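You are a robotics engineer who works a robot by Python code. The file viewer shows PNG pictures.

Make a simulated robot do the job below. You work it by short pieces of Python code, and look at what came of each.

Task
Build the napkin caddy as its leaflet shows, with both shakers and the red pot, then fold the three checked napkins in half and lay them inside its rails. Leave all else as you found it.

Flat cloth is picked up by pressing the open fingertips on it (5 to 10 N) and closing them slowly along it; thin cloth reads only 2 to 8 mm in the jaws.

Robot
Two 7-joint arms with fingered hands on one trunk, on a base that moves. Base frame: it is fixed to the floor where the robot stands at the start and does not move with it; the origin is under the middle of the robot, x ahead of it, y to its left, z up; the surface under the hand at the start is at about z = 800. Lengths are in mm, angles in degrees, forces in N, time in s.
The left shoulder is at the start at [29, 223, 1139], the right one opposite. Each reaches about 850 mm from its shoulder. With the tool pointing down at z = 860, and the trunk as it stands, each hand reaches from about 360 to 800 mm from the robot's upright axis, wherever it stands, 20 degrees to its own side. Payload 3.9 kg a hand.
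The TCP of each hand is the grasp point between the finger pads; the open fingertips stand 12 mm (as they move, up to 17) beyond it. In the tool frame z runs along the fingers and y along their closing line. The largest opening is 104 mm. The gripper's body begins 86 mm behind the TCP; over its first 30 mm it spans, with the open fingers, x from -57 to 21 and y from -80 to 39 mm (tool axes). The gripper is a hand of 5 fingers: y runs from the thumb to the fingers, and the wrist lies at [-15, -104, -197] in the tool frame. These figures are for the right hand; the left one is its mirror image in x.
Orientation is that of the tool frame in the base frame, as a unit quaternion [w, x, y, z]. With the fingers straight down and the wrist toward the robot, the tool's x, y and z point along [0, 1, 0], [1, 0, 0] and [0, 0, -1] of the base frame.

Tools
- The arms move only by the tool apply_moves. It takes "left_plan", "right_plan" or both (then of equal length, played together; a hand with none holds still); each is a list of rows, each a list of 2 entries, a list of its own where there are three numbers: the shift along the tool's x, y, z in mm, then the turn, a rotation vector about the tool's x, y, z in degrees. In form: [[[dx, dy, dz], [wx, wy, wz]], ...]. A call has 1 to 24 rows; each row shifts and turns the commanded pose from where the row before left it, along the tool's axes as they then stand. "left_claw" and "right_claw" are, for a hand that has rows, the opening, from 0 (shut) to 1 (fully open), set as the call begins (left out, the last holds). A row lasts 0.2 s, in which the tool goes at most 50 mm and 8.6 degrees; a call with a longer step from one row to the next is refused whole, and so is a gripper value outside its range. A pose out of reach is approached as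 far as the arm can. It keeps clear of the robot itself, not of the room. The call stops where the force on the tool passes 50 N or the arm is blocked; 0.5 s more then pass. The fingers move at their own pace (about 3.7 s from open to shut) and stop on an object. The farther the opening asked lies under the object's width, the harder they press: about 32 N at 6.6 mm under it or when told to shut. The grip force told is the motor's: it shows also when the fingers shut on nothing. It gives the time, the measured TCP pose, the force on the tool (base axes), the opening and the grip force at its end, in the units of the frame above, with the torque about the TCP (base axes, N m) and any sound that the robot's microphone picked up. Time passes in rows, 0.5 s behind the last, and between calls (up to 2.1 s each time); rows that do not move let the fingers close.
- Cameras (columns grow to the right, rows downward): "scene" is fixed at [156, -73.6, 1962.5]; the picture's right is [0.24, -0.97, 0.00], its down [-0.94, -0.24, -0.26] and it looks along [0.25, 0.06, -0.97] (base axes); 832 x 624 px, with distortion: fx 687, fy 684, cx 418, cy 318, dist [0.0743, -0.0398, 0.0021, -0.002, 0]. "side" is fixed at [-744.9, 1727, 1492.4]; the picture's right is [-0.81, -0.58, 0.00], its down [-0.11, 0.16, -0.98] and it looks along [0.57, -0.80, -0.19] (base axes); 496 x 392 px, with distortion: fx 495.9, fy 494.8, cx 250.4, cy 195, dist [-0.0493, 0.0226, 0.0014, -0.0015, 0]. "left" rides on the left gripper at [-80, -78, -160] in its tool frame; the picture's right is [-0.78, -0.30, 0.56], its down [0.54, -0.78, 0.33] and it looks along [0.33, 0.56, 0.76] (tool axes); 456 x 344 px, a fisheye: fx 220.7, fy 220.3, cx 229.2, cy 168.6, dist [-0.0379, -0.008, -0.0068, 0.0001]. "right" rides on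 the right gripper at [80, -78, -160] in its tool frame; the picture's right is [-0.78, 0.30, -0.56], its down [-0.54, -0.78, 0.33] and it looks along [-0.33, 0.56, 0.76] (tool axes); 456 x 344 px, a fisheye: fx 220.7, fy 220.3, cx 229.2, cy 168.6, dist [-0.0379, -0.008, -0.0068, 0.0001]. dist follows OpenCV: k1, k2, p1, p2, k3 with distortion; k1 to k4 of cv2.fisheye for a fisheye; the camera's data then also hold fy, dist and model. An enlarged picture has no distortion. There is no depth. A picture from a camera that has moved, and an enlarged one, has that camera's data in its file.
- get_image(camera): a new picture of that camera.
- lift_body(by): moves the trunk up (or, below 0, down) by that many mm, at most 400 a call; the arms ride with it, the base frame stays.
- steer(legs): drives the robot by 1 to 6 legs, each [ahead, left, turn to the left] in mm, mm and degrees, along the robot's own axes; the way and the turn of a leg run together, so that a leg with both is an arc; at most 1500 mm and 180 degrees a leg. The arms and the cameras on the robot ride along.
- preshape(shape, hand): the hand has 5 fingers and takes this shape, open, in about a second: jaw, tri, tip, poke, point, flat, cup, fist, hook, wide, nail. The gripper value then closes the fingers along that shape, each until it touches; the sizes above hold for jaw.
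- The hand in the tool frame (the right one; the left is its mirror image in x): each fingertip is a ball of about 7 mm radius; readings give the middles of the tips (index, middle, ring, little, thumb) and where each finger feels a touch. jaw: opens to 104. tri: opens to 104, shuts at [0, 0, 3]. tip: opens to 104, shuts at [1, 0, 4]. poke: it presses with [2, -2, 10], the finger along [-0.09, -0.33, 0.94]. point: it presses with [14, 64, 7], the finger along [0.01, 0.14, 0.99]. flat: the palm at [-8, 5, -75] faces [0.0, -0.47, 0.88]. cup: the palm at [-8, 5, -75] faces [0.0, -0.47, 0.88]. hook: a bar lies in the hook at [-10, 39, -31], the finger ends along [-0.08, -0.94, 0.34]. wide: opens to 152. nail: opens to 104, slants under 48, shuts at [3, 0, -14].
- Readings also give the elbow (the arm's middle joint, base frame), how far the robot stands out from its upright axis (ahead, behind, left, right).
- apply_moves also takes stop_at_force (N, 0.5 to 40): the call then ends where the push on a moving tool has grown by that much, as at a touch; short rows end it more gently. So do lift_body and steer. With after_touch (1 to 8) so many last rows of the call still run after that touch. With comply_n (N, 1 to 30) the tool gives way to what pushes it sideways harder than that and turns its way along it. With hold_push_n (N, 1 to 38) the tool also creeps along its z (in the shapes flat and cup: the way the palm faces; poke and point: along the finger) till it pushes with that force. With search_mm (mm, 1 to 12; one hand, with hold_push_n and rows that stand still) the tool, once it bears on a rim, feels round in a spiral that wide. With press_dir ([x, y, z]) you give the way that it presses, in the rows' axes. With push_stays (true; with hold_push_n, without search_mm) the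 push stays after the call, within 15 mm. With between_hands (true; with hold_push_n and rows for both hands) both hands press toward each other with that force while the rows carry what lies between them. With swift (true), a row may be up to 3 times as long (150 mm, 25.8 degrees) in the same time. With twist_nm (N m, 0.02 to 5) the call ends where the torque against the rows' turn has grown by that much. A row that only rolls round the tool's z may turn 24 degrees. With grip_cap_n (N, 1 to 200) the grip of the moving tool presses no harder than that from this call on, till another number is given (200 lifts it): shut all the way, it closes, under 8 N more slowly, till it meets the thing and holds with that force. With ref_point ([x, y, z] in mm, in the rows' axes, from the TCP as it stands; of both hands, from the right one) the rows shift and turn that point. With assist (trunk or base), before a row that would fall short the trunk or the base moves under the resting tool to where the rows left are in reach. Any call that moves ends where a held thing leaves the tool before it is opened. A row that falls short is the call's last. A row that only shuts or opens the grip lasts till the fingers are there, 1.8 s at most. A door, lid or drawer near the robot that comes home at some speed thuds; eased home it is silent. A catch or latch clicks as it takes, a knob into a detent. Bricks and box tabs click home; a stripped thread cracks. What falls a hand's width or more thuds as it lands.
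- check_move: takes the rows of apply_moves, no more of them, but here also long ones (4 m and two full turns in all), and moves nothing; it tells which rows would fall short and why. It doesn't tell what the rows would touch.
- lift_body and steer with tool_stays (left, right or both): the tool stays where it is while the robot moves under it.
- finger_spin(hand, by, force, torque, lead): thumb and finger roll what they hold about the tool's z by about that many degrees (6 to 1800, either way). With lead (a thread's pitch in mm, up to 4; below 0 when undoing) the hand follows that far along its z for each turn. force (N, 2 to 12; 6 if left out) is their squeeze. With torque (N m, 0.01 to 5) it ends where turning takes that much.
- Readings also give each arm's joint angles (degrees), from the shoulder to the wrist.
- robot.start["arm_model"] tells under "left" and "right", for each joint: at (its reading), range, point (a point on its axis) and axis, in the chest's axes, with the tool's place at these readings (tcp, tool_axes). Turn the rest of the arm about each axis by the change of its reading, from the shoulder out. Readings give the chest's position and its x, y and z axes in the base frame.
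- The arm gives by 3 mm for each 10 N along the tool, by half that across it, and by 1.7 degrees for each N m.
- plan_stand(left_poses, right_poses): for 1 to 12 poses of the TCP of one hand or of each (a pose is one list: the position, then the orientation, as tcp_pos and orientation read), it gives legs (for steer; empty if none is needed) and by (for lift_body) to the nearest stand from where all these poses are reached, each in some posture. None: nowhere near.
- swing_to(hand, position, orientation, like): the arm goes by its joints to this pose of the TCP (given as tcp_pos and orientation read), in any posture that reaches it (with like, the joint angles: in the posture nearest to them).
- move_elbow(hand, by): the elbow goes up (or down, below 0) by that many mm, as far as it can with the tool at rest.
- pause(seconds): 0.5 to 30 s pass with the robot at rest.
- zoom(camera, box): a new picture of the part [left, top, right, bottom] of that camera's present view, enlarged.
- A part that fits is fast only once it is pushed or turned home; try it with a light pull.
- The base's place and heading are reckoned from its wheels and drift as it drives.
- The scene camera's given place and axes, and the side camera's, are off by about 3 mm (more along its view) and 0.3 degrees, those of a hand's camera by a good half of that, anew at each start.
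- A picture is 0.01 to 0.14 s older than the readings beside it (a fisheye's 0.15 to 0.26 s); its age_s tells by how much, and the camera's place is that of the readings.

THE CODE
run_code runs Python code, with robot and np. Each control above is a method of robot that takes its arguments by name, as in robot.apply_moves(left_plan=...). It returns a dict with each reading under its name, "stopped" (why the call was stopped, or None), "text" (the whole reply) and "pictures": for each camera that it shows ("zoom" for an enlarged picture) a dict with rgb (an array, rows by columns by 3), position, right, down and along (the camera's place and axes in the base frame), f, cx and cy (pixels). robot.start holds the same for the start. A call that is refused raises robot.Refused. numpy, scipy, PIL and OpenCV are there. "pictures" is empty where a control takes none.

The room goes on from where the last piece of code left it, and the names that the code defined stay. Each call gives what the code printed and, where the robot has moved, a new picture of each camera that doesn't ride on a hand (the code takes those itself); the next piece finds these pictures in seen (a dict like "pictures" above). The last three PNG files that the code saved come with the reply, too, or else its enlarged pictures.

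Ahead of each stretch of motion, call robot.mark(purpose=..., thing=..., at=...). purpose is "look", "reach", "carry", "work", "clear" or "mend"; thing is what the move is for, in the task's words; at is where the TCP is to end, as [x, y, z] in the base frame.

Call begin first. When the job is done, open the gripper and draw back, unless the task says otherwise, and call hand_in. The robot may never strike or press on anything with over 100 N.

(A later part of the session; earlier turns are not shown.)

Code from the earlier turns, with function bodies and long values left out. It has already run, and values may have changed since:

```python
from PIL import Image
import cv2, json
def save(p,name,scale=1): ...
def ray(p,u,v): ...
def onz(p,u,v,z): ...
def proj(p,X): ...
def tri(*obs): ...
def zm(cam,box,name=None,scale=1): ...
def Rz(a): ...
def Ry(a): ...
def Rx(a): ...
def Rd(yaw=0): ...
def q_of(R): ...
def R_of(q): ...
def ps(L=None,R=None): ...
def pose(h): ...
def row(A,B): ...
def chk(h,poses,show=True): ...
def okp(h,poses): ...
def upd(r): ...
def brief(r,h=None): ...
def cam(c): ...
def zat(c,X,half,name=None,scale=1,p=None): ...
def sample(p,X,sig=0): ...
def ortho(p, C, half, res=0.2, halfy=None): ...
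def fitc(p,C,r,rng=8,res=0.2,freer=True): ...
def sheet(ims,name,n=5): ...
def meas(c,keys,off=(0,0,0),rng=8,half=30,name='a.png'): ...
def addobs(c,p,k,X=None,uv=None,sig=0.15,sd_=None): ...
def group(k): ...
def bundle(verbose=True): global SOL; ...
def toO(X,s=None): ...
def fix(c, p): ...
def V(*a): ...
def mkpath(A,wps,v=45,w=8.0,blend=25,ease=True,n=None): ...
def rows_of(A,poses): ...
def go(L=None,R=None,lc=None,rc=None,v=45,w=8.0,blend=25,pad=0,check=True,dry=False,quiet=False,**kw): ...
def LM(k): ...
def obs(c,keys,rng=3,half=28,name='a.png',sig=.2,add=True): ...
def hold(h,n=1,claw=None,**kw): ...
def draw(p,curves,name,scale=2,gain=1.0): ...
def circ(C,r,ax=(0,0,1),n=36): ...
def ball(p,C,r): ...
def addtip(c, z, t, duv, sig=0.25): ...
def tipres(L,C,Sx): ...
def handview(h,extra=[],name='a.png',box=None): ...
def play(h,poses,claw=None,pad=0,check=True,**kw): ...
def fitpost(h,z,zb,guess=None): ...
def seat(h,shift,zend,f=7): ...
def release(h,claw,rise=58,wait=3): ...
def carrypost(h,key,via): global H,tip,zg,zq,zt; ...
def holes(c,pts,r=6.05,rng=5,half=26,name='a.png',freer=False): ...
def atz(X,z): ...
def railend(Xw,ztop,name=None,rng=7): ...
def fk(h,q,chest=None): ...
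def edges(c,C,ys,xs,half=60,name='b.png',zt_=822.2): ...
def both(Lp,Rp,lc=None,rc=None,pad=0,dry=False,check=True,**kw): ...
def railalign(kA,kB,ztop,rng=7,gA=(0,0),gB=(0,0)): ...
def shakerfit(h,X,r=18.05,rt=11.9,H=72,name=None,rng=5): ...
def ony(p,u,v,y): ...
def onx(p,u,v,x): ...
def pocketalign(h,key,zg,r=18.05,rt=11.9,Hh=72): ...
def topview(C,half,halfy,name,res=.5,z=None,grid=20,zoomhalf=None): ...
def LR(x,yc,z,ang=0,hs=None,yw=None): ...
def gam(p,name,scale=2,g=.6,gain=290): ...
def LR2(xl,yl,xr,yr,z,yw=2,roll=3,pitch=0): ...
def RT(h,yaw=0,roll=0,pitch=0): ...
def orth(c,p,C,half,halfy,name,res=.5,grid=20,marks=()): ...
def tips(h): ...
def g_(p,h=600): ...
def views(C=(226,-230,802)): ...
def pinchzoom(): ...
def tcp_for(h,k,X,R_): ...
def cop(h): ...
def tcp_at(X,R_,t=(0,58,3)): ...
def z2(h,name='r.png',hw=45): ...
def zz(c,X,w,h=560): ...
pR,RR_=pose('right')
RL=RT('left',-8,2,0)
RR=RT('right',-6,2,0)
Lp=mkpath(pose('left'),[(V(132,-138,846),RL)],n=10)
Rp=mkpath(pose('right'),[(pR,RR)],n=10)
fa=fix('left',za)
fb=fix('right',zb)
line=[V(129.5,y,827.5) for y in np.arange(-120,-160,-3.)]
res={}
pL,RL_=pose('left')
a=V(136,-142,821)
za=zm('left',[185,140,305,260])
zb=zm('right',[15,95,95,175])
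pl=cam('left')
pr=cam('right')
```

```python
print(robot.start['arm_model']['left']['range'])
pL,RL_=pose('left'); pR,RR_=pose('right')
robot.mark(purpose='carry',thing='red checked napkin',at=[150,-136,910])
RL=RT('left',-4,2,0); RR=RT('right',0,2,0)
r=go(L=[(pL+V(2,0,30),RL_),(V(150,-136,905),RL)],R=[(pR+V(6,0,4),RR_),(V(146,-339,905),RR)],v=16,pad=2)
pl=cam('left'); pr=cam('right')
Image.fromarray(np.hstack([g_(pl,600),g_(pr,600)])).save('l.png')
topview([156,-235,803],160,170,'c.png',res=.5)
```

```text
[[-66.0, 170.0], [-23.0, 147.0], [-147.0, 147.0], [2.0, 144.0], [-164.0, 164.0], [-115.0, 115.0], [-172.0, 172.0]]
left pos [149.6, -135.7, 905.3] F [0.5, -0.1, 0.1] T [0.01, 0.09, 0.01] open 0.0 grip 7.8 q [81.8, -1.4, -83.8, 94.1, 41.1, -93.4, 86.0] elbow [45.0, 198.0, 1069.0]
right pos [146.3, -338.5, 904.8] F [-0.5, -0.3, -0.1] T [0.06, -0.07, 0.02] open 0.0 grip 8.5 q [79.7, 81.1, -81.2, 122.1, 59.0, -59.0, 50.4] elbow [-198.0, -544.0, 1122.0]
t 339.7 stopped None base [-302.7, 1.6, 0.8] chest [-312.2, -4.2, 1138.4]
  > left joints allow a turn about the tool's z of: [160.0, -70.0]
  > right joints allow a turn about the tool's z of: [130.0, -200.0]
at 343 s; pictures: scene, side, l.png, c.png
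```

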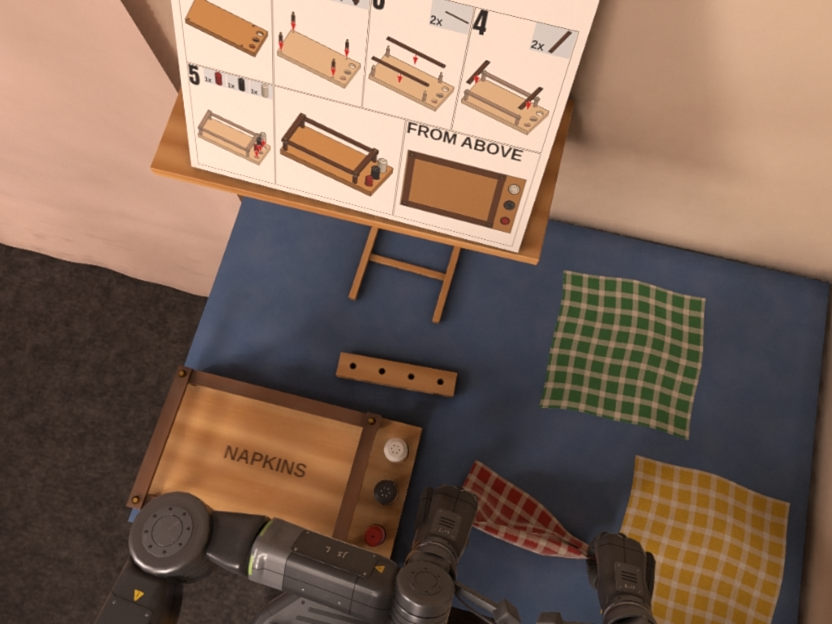

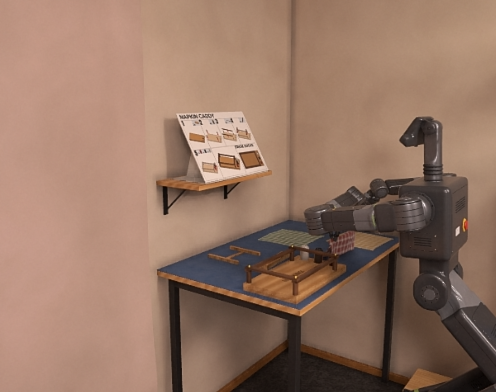

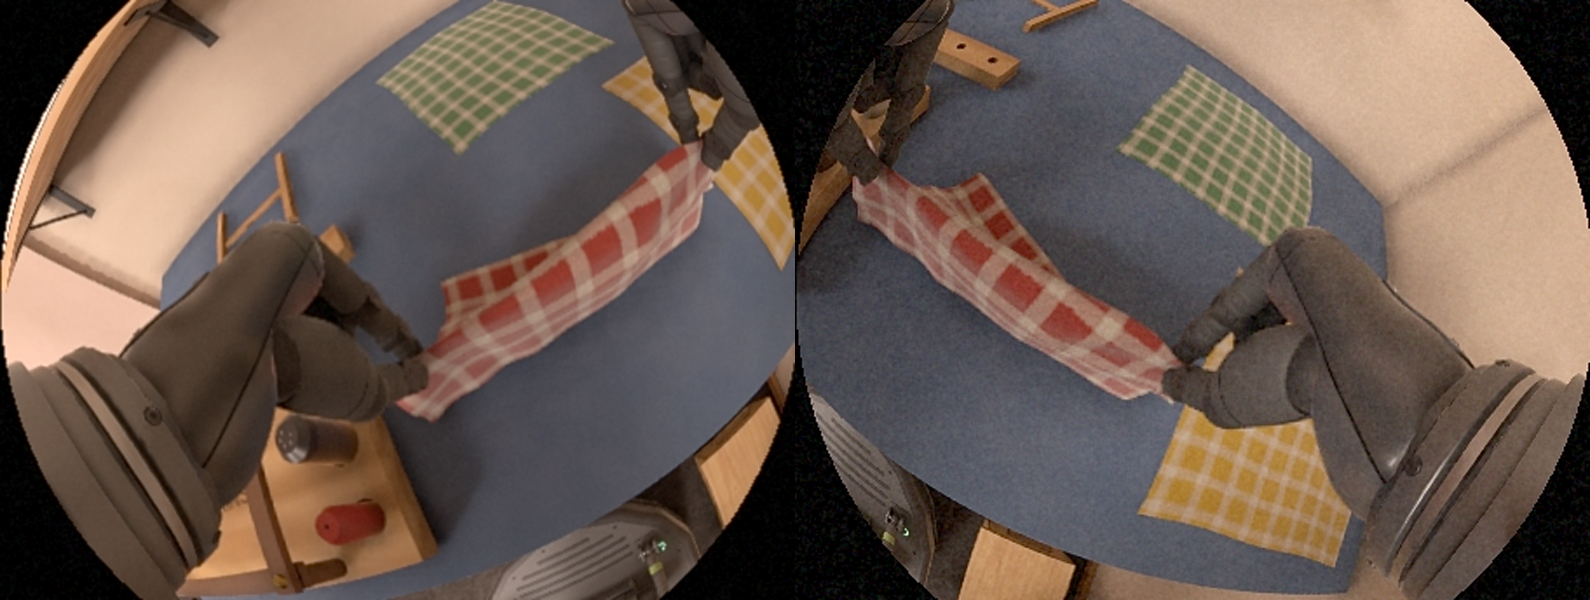

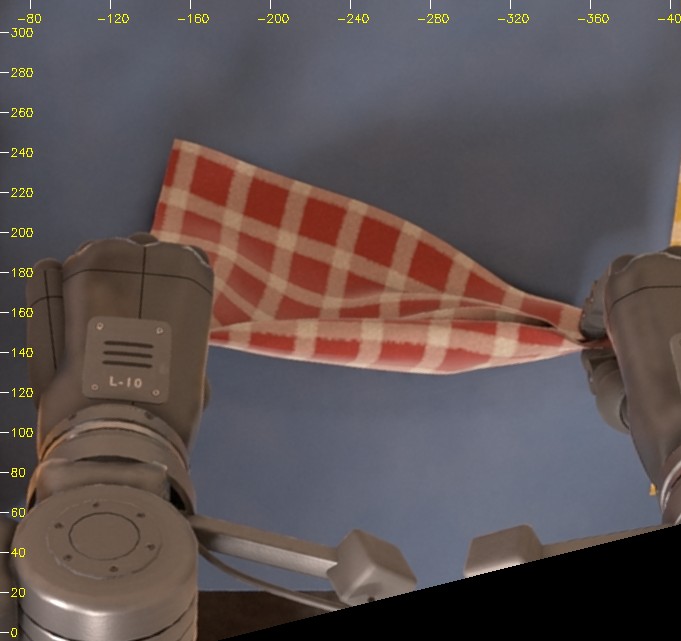

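```python
def two(x,yc,z,hs=102,yw=2,roll=2,pitch=0,dx=0,dz=0,ang=0):
    # dx,dz: left minus right
    return (V(x+dx/2,yc+hs,z+dz/2),RT('left',ang-yw,roll,pitch)),(V(x-dx/2,yc-hs,z-dz/2),RT('right',ang+yw,roll,pitch))
def path2(wps,**kw):
    return go(L=[w[0] for w in wps],R=[w[1] for w in wps],**kw)
for pitch in (0,-10,-18):
    print(pitch)
    path2([two(160,-237,1075,pitch=pitch),two(130,178,1075,pitch=pitch),two(110,178,990,pitch=pitch),two(200,178,862)],dry=True,v=48)
```

```text
0
CHECK 19 every row is in reach
left fingertips at the last pose, as now bent (base frame): [[203.0, 276.0, 854.0], [196.0, 291.0, 918.0], [195.0, 307.0, 924.0], [195.0, 320.0, 928.0], [190.0, 280.0, 855.0]]
right fingertips at the last pose, as now bent (base frame): [[205.0, 78.0, 855.0], [196.0, 65.0, 919.0], [195.0, 49.0, 925.0], [195.0, 37.0, 930.0], [190.0, 76.0, 856.0]]
-10
CHECK 19 every row is in reach
left fingertips at the last pose, as now bent (base frame): [[203.0, 276.0, 854.0], [195.0, 291.0, 917.0], [195.0, 307.0, 924.0], [194.0, 320.0, 928.0], [190.0, 280.0, 855.0]]
right fingertips at the last pose, as now bent (base frame): [[204.0, 78.0, 855.0], [196.0, 65.0, 919.0], [195.0, 49.0, 925.0], [194.0, 37.0, 930.0], [189.0, 76.0, 856.0]]
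-18
CHECK 19 every row is in reach
left fingertips at the last pose, as now bent (base frame): [[203.0, 276.0, 854.0], [196.0, 291.0, 917.0], [195.0, 307.0, 924.0], [194.0, 319.0, 928.0], [190.0, 280.0, 855.0]]
right fingertips at the last pose, as now bent (base frame): [[205.0, 79.0, 855.0], [197.0, 65.0, 919.0], [195.0, 49.0, 925.0], [195.0, 37.0, 930.0], [190.0, 76.0, 856.0]]
at 347 s; pictures: scene, side
```

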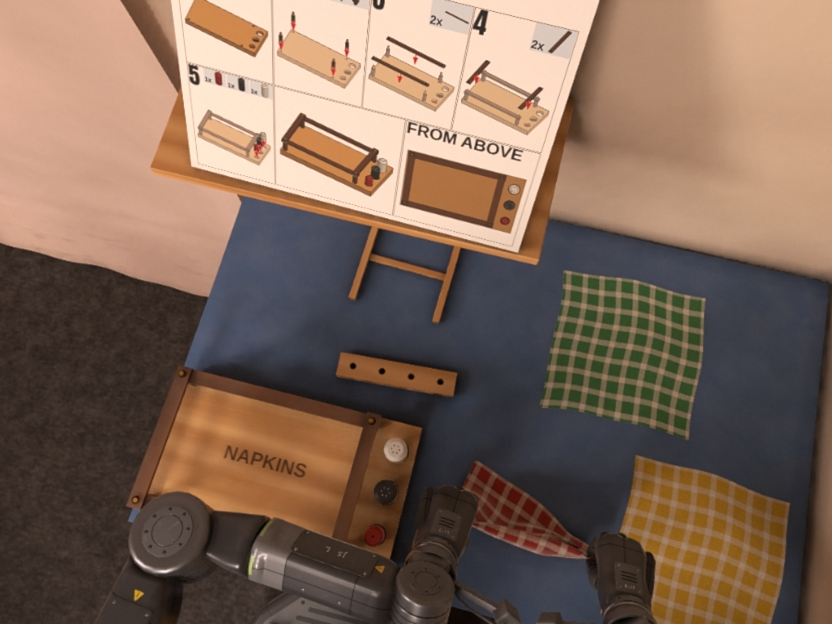

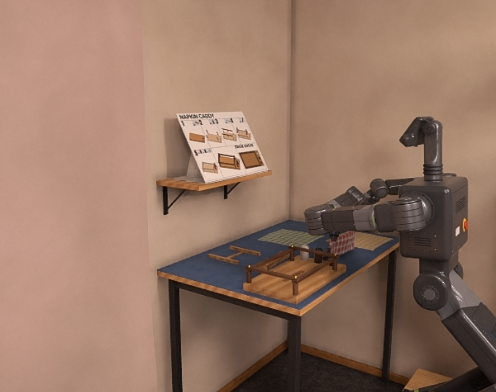

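```python
robot.mark(purpose='carry',thing='red checked napkin',at=[160,-135,1075])
r=path2([two(160,-237,1075,pitch=-10)],v=32,pad=3)
pl=cam('left'); pr=cam('right')
Image.fromarray(np.hstack([g_(pl,600),g_(pr,600)])).save('l.png')
ps=cam('side'); zs=zat('side',V(160,-237,990),55,p=ps); Image.fromarray(g_(zs,700)).save('r.png')
def vplane(c,p,x,yc,zc,hy,hz,res=.5):
    pf=fix(c,p);a=np.arange(hz,-hz-1e-6,-res);b=np.arange(hy,-hy-1e-6,-res)
    X=np.zeros((len(a),len(b),3));X[...,0]=x;X[...,1]=yc+b[None,:];X[...,2]=zc+a[:,None]
    im=np.clip((sample(pf,X)/255)**.7*275,0,255).astype('uint8').copy()
    for z in np.arange(np.ceil((zc-hz)/20)*20,zc+hz,20):
        i=int(round((zc+hz-z)/res));cv2.line(im,(0,i),(8,i),(255,255,255));cv2.putText(im,str(int(z)),(10,i+4),0,.38,(255,255,0))
    for y in np.arange(np.ceil((yc-hy)/40)*40,yc+hy,40):
        j=int(round((yc+hy-y)/res));cv2.line(im,(j,0),(j,8),(255,255,255));cv2.putText(im,str(int(y)),(j-14,22),0,.38,(255,255,0))
    return im
Image.fromarray(np.hstack([vplane('left',pl,158,-237,985,150,110),vplane('right',pr,158,-237,985,150,110)])).save('c.png')
```

```text
left pos [160.3, -134.3, 1074.8] F [0.6, -0.2, -0.1] T [0.02, 0.07, 0.02] open 0.0 grip 8.5 q [112.0, -1.5, -86.5, 94.3, 61.1, -92.5, 93.5] elbow [35.0, 197.0, 1238.0]
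right pos [160.6, -338.7, 1075.3] F [-0.4, -0.6, -0.3] T [0.1, -0.07, 0.03] open 0.0 grip 8.1 q [98.9, 80.3, -71.2, 120.8, 74.3, -72.9, 41.5] elbow [-194.0, -543.0, 1148.0]
t 350.0 stopped None base [-302.7, 1.6, 0.8] chest [-311.9, -4.3, 1137.6]
  > left joints allow a turn about the tool's z of: [160.0, -60.0]
  > right joints allow a turn about the tool's z of: [150.0, -200.0]
at 353 s; pictures: scene, side, l.png, r.png, c.png
```

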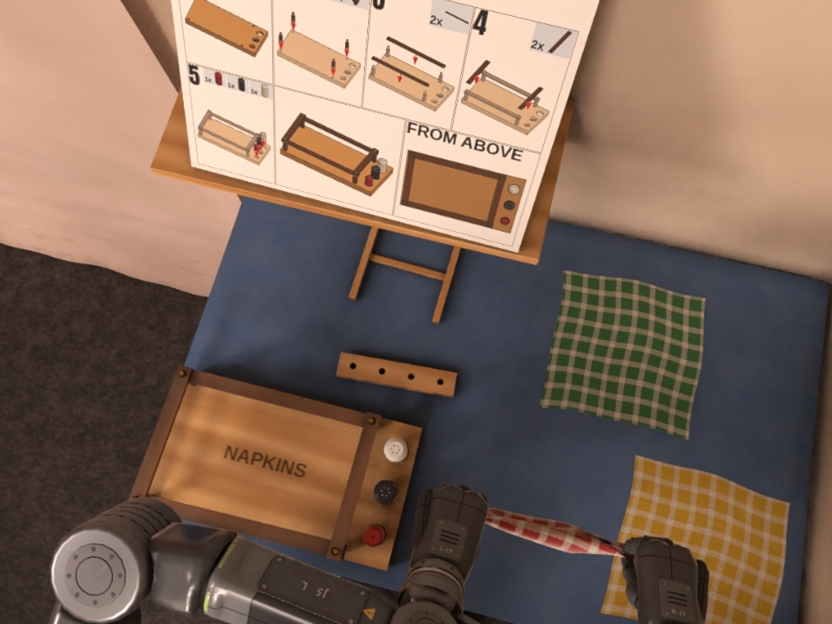

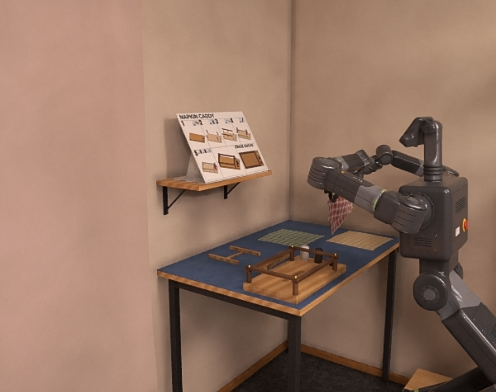

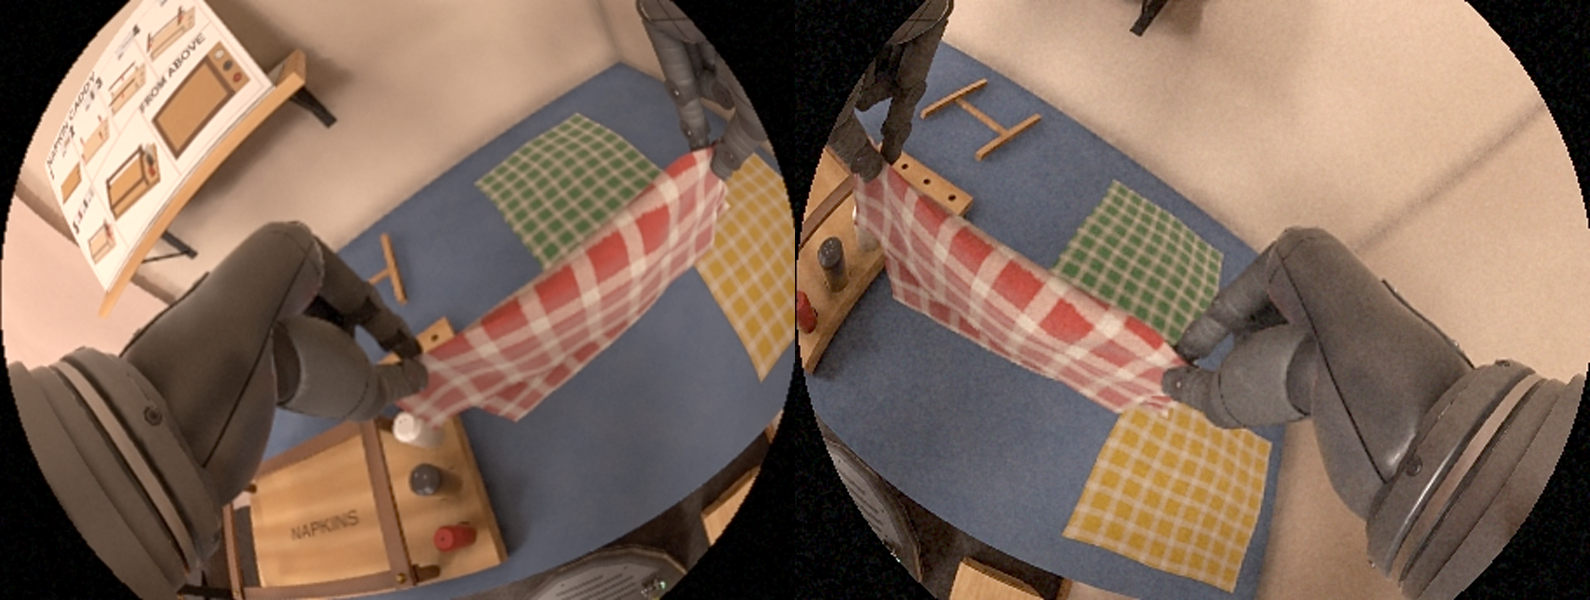

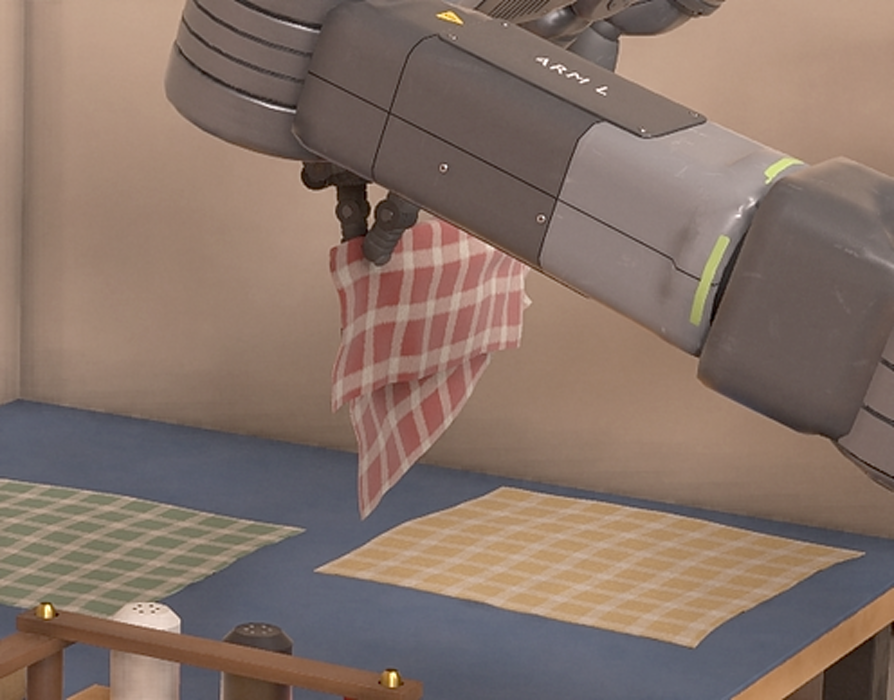

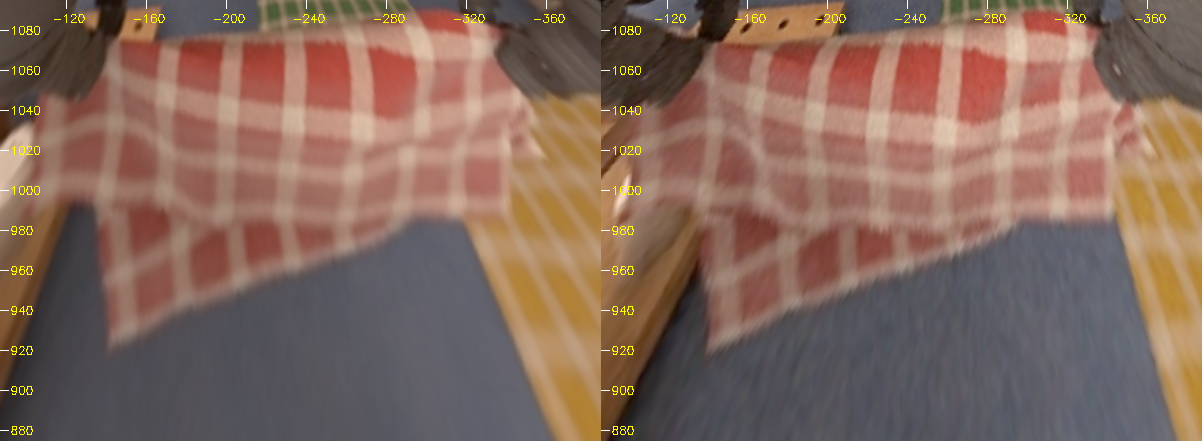

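```python
def lr(xl,zl,xr,zr,yl=-135,yr=-339,pl=-10,pr=-10):
    return (V(xl,yl,zl),RT('left',-2,2,pl)),(V(xr,yr,zr),RT('right',2,2,pr))
W=[lr(205,962,205,962),lr(135,893,135,893),lr(160,872,178,864,pr=-15),lr(150,858,150,834,yr=-336,pr=-8)]
robot.mark(purpose='mend',thing='red checked napkin',at=[150,-336,834])
r=path2(W[:2],v=24,blend=6,quiet=True)
r=path2(W[2:],v=11,blend=3,pad=2)
pl=cam('left'); pr=cam('right')
Image.fromarray(np.hstack([g_(pl,600),g_(pr,600)])).save('l.png')
topview([170,-235,803],130,170,'c.png',res=.5)
z2('right',hw=60);
```

```text
left pos [150.3, -135.2, 857.9] F [0.5, -0.1, 0.2] T [0.01, 0.09, 0.02] open 0.0 grip 8.1 q [77.9, -1.8, -93.1, 96.6, 26.8, -92.6, 96.0] elbow [38.0, 195.0, 1044.0]
right pos [150.2, -336.5, 833.9] F [-0.5, -0.5, -0.2] T [0.09, -0.08, 0.03] open 0.0 grip 7.7 q [69.3, 81.2, -87.7, 121.9, 33.6, -43.8, 65.4] elbow [-203.0, -544.0, 1107.0]
t 360.7 stopped None base [-302.7, 1.6, 0.8] chest [-312.1, -4.2, 1137.8]
  > left joints allow a turn about the tool's z of: [80.0, -70.0]
  > right joints allow a turn about the tool's z of: [120.0, -20.0]
at 367 s; pictures: scene, side, l.png, c.png, r.png
```

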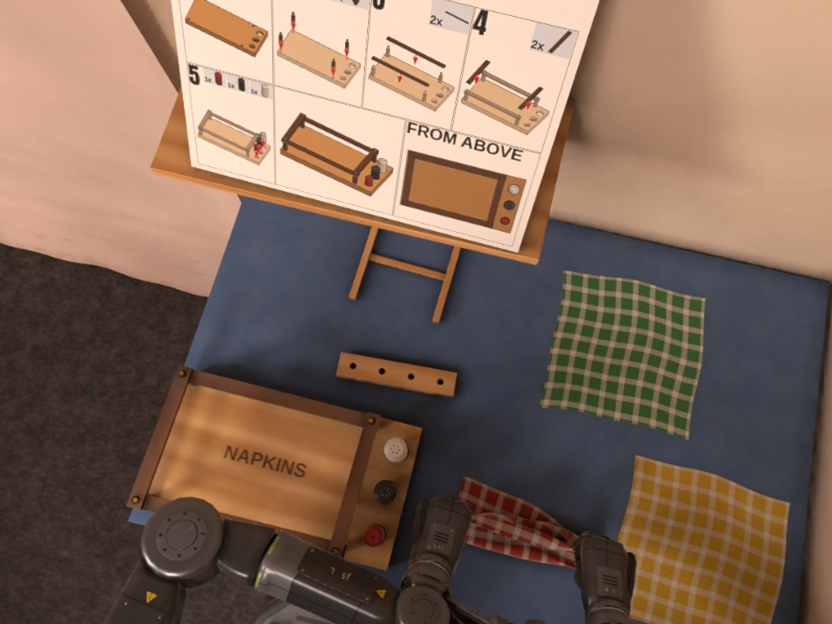

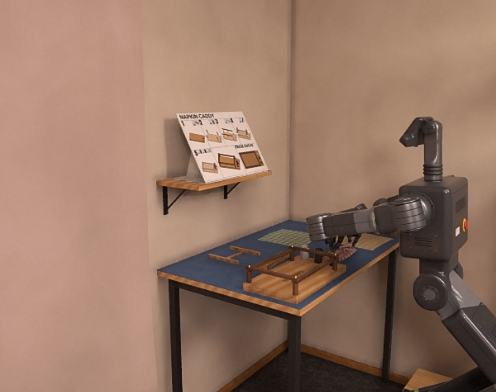

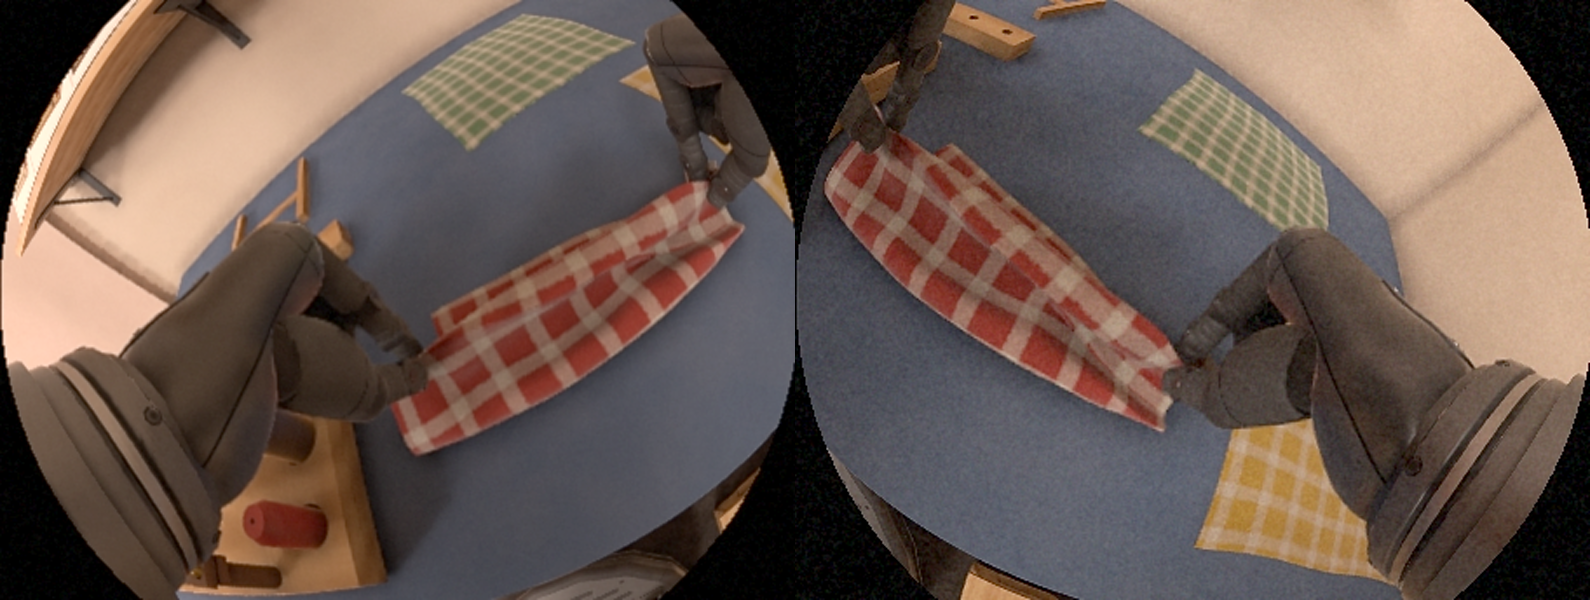

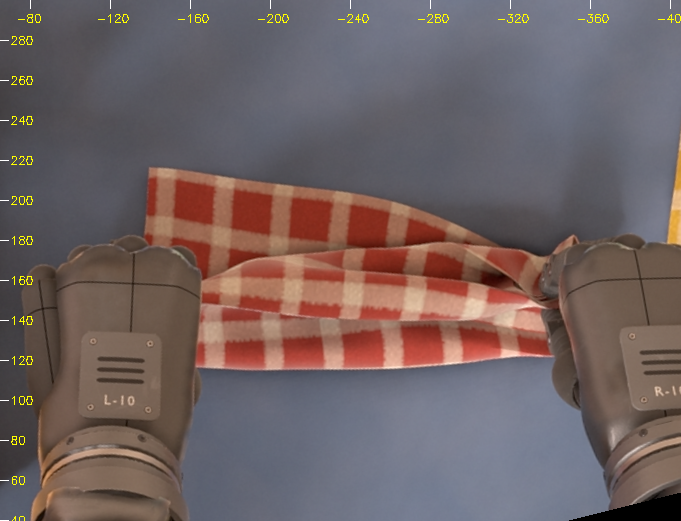

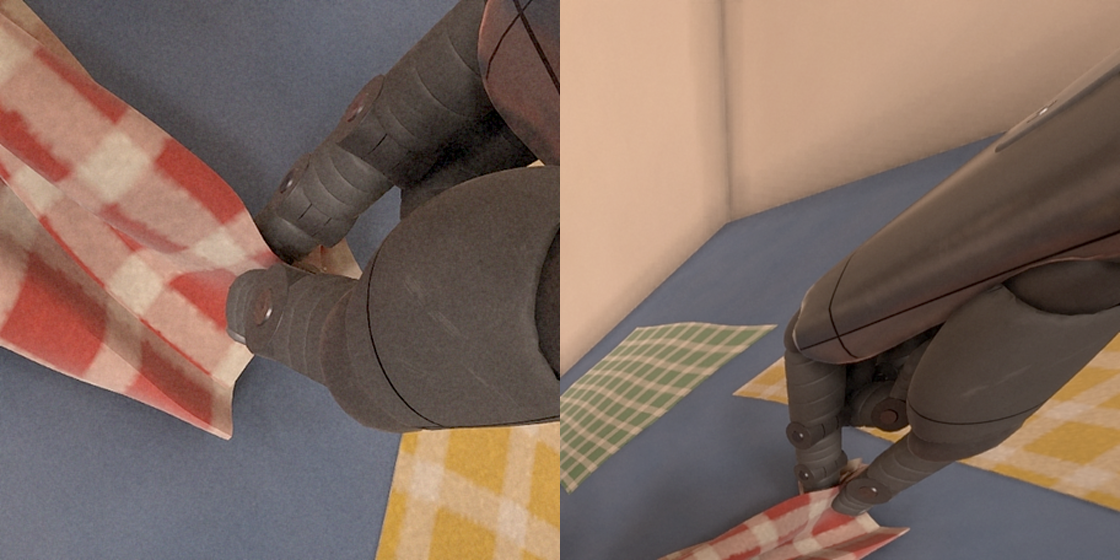

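```python
r=hold('right',4,claw=.2)
zs=zat('scene',V(150,-320,815),45)
Image.fromarray(g_(zs,700)).save('c.png')
za=zm('right',[160,150,280,270]);zb=zm('left',[360,70,440,150])
Image.fromarray(np.hstack([g_(za,684),g_(zb,684)])).save('r.png')
zd=zat('side',V(150,-240,830),40);Image.fromarray(g_(zd,600)).save('l.png')
```

```text
right pos [150.4, -336.5, 834.1] F [-0.4, -0.4, -0.1] T [0.08, -0.06, 0.01] open 22.6 grip 0.1 q [69.3, 81.2, -87.6, 121.9, 33.6, -43.8, 65.4] elbow [-203.0, -544.0, 1107.0]
t 371.0 stopped None base [-302.7, 1.6, 0.8] chest [-312.1, -4.2, 1137.8]
  > right joints allow a turn about the tool's z of: [120.0, -20.0]
[[0.4, 16.2, 4.4], [-8.8, -4.5, -46.8], [-25.3, -7.7, -56.2], [-36.1, -8.9, -61.3], [0.3, -17.9, 3.1]]
at 375 s; pictures: scene, side, c.png, r.png, l.png
```

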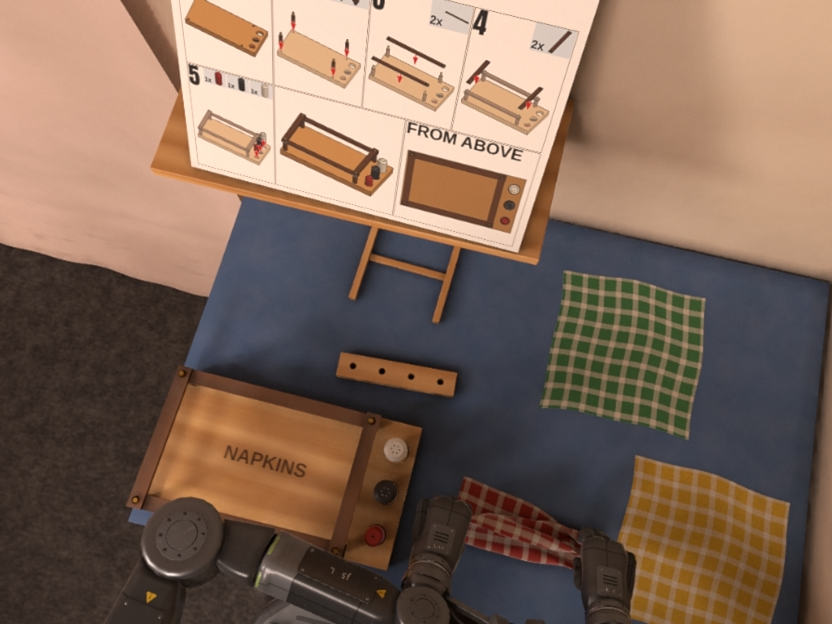

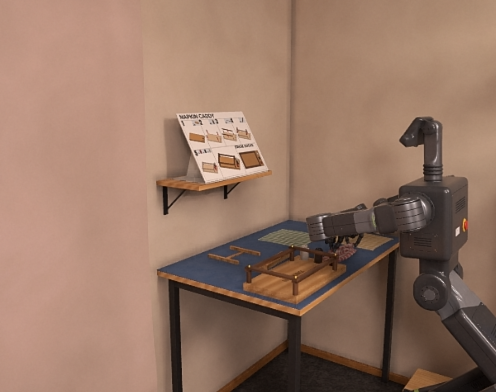

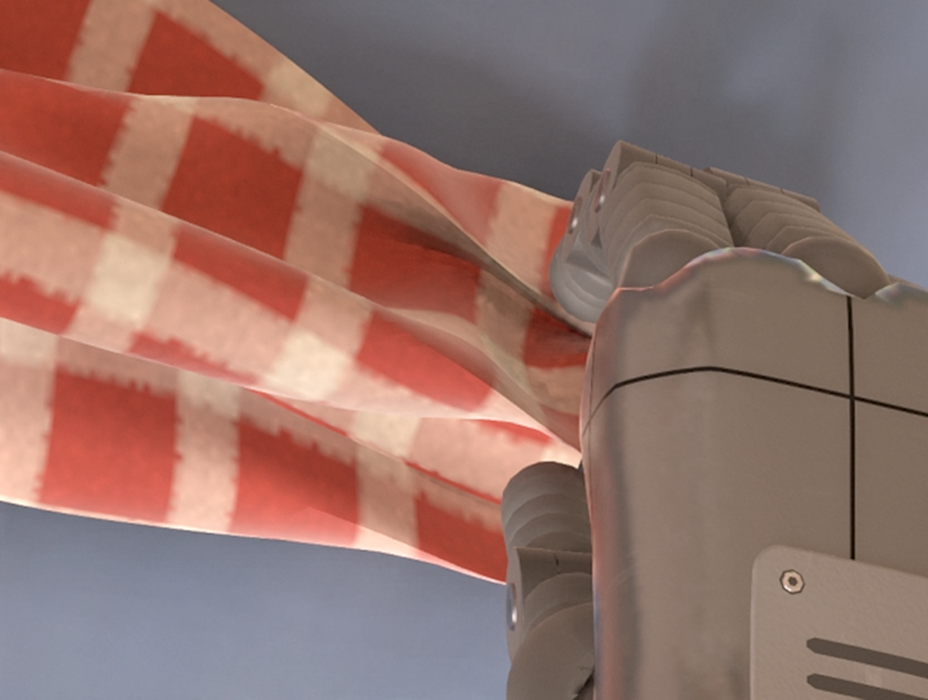

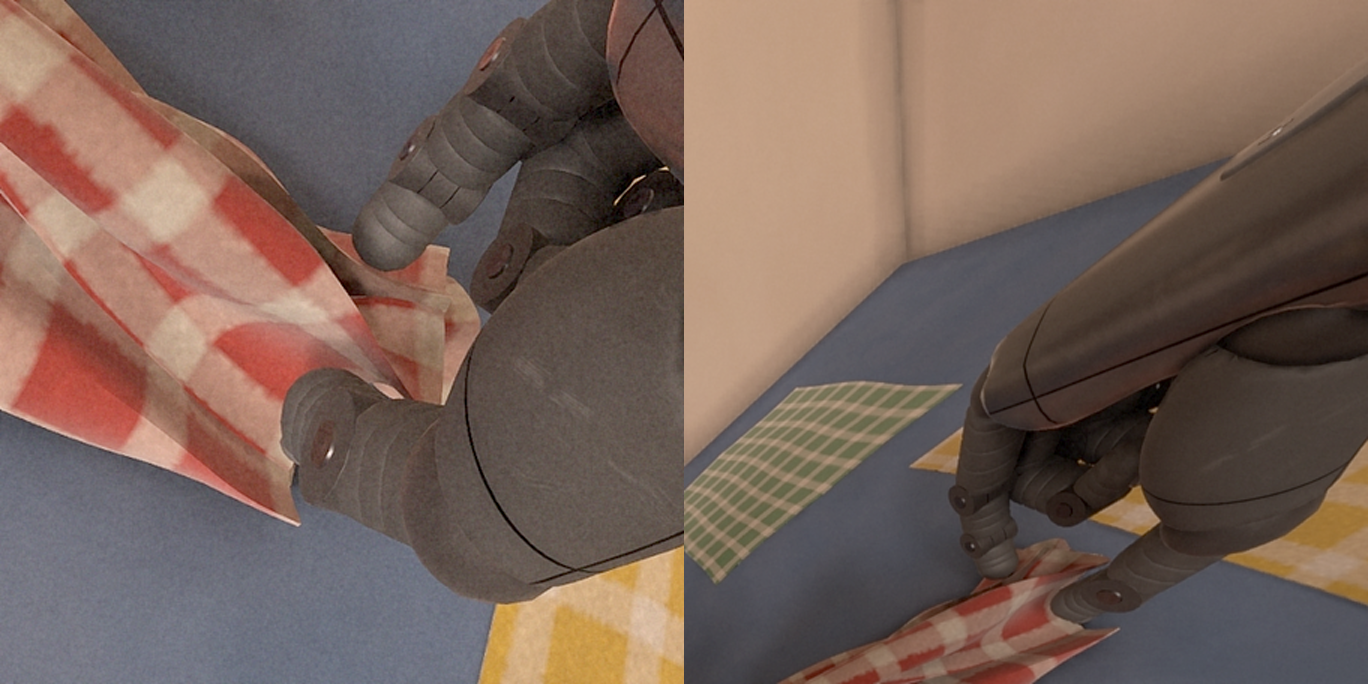

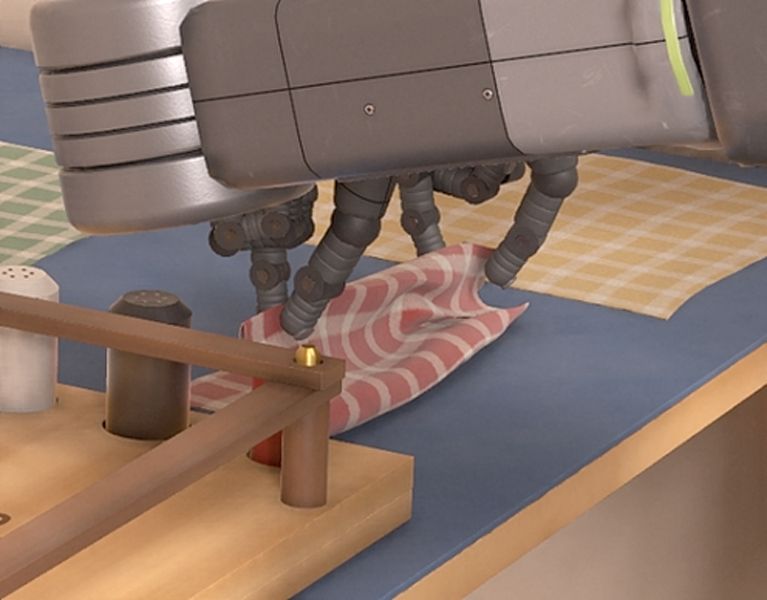

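```python
fs=fix('scene',zs);fa=fix('right',za);fb=fix('left',zb);fd=fix('side',zd)
k=700/zs['rgb'].shape[0]
for nm,uv in (('main',(440,345)),('main',(500,395)),('main',(580,450)),('2nd',(380,160)),('2nd',(480,260)),('2nd',(590,335)),('valley',(500,320)),('valley',(570,365)),('cross5',(305,365)),('cross5b',(540,440))):
    print(nm,onz(fs,uv[0]/k,uv[1]/k,830).round(1))
print(np.round(tips('right'),1))
print('cross5',tri((fa,290/1.5,305/1.5),(fb,336/1.5,605/1.5)))
kd=600/zd['rgb'].shape[0]
print('end main',tri((fb,421/1.5,557/1.5),(fd,497/kd,251/kd)))
print('near fold end',tri((fb,436/1.5,629/1.5),(fd,529/kd,303/kd),(fa,299/1.5,524/1.5)))
# candidate crest lines drawn at several heights
cur=[np.array([[139.5,y,z] for y in np.arange(-320,-352,-2.)]) for z in (830,836,842)]+[np.array([[161,y,z] for y in np.arange(-320,-352,-2.)]) for z in (824,830,836)]
draw(fa,cur,'r.png');draw(fb,cur,'l.png')
```

```text
main [ 152.6 -316.2  830. ]
main [ 147.8 -326.3  830. ]
main [ 143.  -339.5  830. ]
2nd [ 176.7 -302.3  830. ]
2nd [ 166.1 -319.7  830. ]
2nd [ 159.6 -337.9  830. ]
valley [ 158.4 -324.3  830. ]
valley [ 154.6 -335.8  830. ]
cross5 [ 144.8 -297.   830. ]
cross5b [ 142.9 -333.4  830. ]
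[[ 167.  -335.5  832. ]
 [ 139.7 -347.3  879.5]
 [ 133.1 -336.5  828.5]]
cross5 (array([ 139.6, -320.5,  837.7]), [1.0, 1.0])
end main (array([ 142., -356.,  832.]), [0.8, 0.8])
near fold end (array([ 120.2, -345.8,  812.1]), [0.9, 0.7, 0.4])
at 375 s; pictures: r.png, l.png
```

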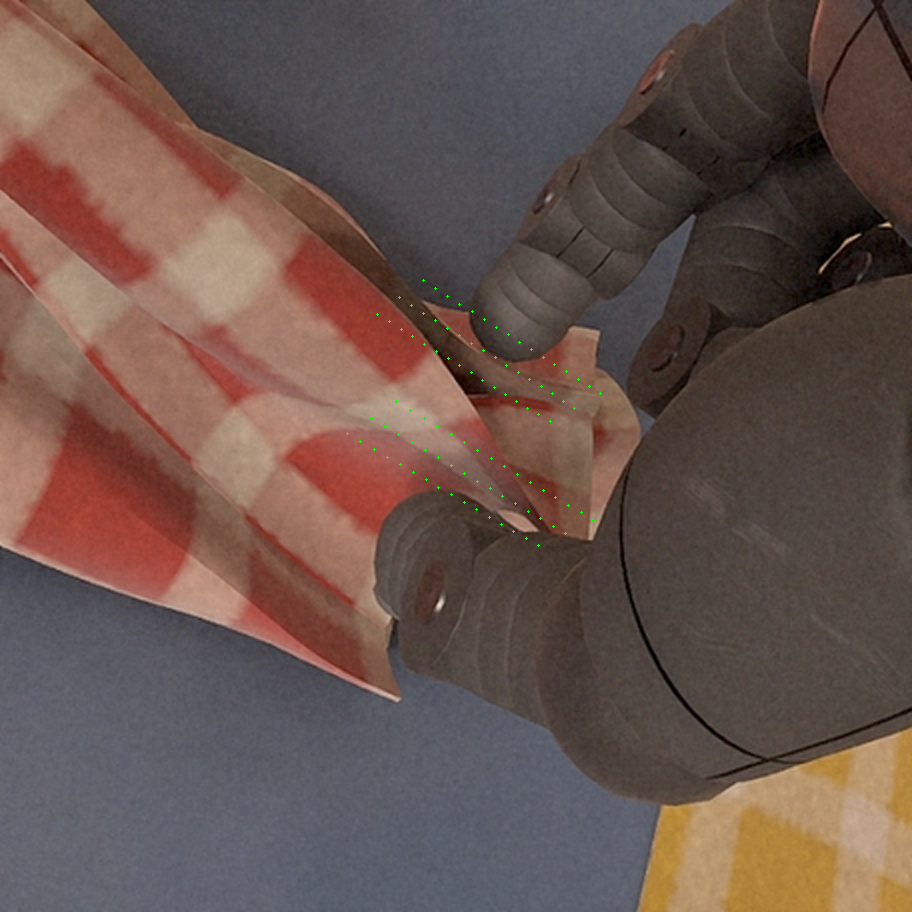

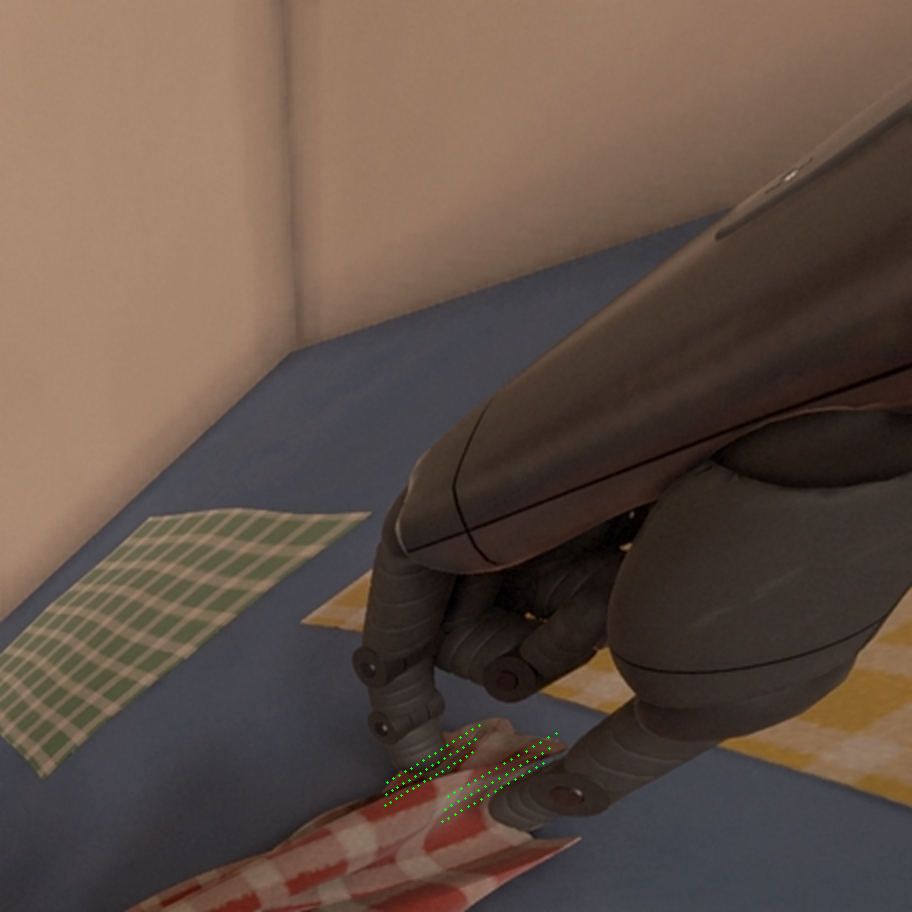

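```python
pR,RR_=pose('right')
robot.mark(purpose='mend',thing='red checked napkin',at=[140,-337,833])
r=play('right',[(pR+V(0,0,4),RR_),(pR+V(-1,0,8),RR_)])
r=play('right',[(V(145,-337,842),RR_),(V(140,-337,842),RR_),(V(139.5,-337,838),RR_),(V(139.5,-337,834),RR_),(V(139.5,-337,832.5),RR_)],claw=.13,pad=2)
print(np.round(tips('right'),1))
zs=zat('scene',V(150,-320,815),45)
Image.fromarray(g_(zs,700)).save('c.png')
za=zm('right',[160,150,280,270]);zb=zm('left',[370,80,440,150])
Image.fromarray(np.hstack([g_(za,684),g_(zb,684)])).save('r.png')
zd=zat('side',V(150,-240,830),40);Image.fromarray(g_(zd,600)).save('l.png')
```

```text
right pos [149.8, -336.7, 841.9] F [-0.6, -0.8, -0.3] T [0.12, -0.11, 0.04] open 22.6 grip 0.1 q [70.0, 81.8, -87.0, 122.6, 35.3, -44.4, 64.3] elbow [-206.0, -545.0, 1109.0]
t 376.8 stopped None base [-302.7, 1.6, 0.8] chest [-312.1, -4.2, 1137.8]
  > right joints allow a turn about the tool's z of: [120.0, -20.0]
[[0.4, 16.2, 4.4], [-8.8, -4.5, -46.8], [-25.3, -7.7, -56.2], [-36.1, -8.9, -61.3], [0.3, -17.9, 3.1]]
right pos [139.6, -337.5, 832.4] F [-0.3, -0.4, -0.1] T [0.08, -0.04, 0.03] open 16.2 grip 0.0 q [68.1, 82.7, -87.6, 123.7, 32.1, -43.5, 66.6] elbow [-211.0, -546.0, 1110.0]
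t 379.0 stopped None base [-302.7, 1.6, 0.8] chest [-312.1, -4.3, 1137.8]
  > right joints allow a turn about the tool's z of: [120.0, -20.0]
[[1.3, 14.4, 3.2], [-8.8, -4.5, -46.8], [-24.2, -8.0, -56.5], [-36.1, -8.9, -61.3], [-0.1, -15.0, 2.9]]
[[ 154.3 -335.7  831.3]
 [ 128.9 -348.3  877.8]
 [ 125.2 -337.8  827.4]]
at 382 s; pictures: scene, side, c.png, r.png, l.png
```

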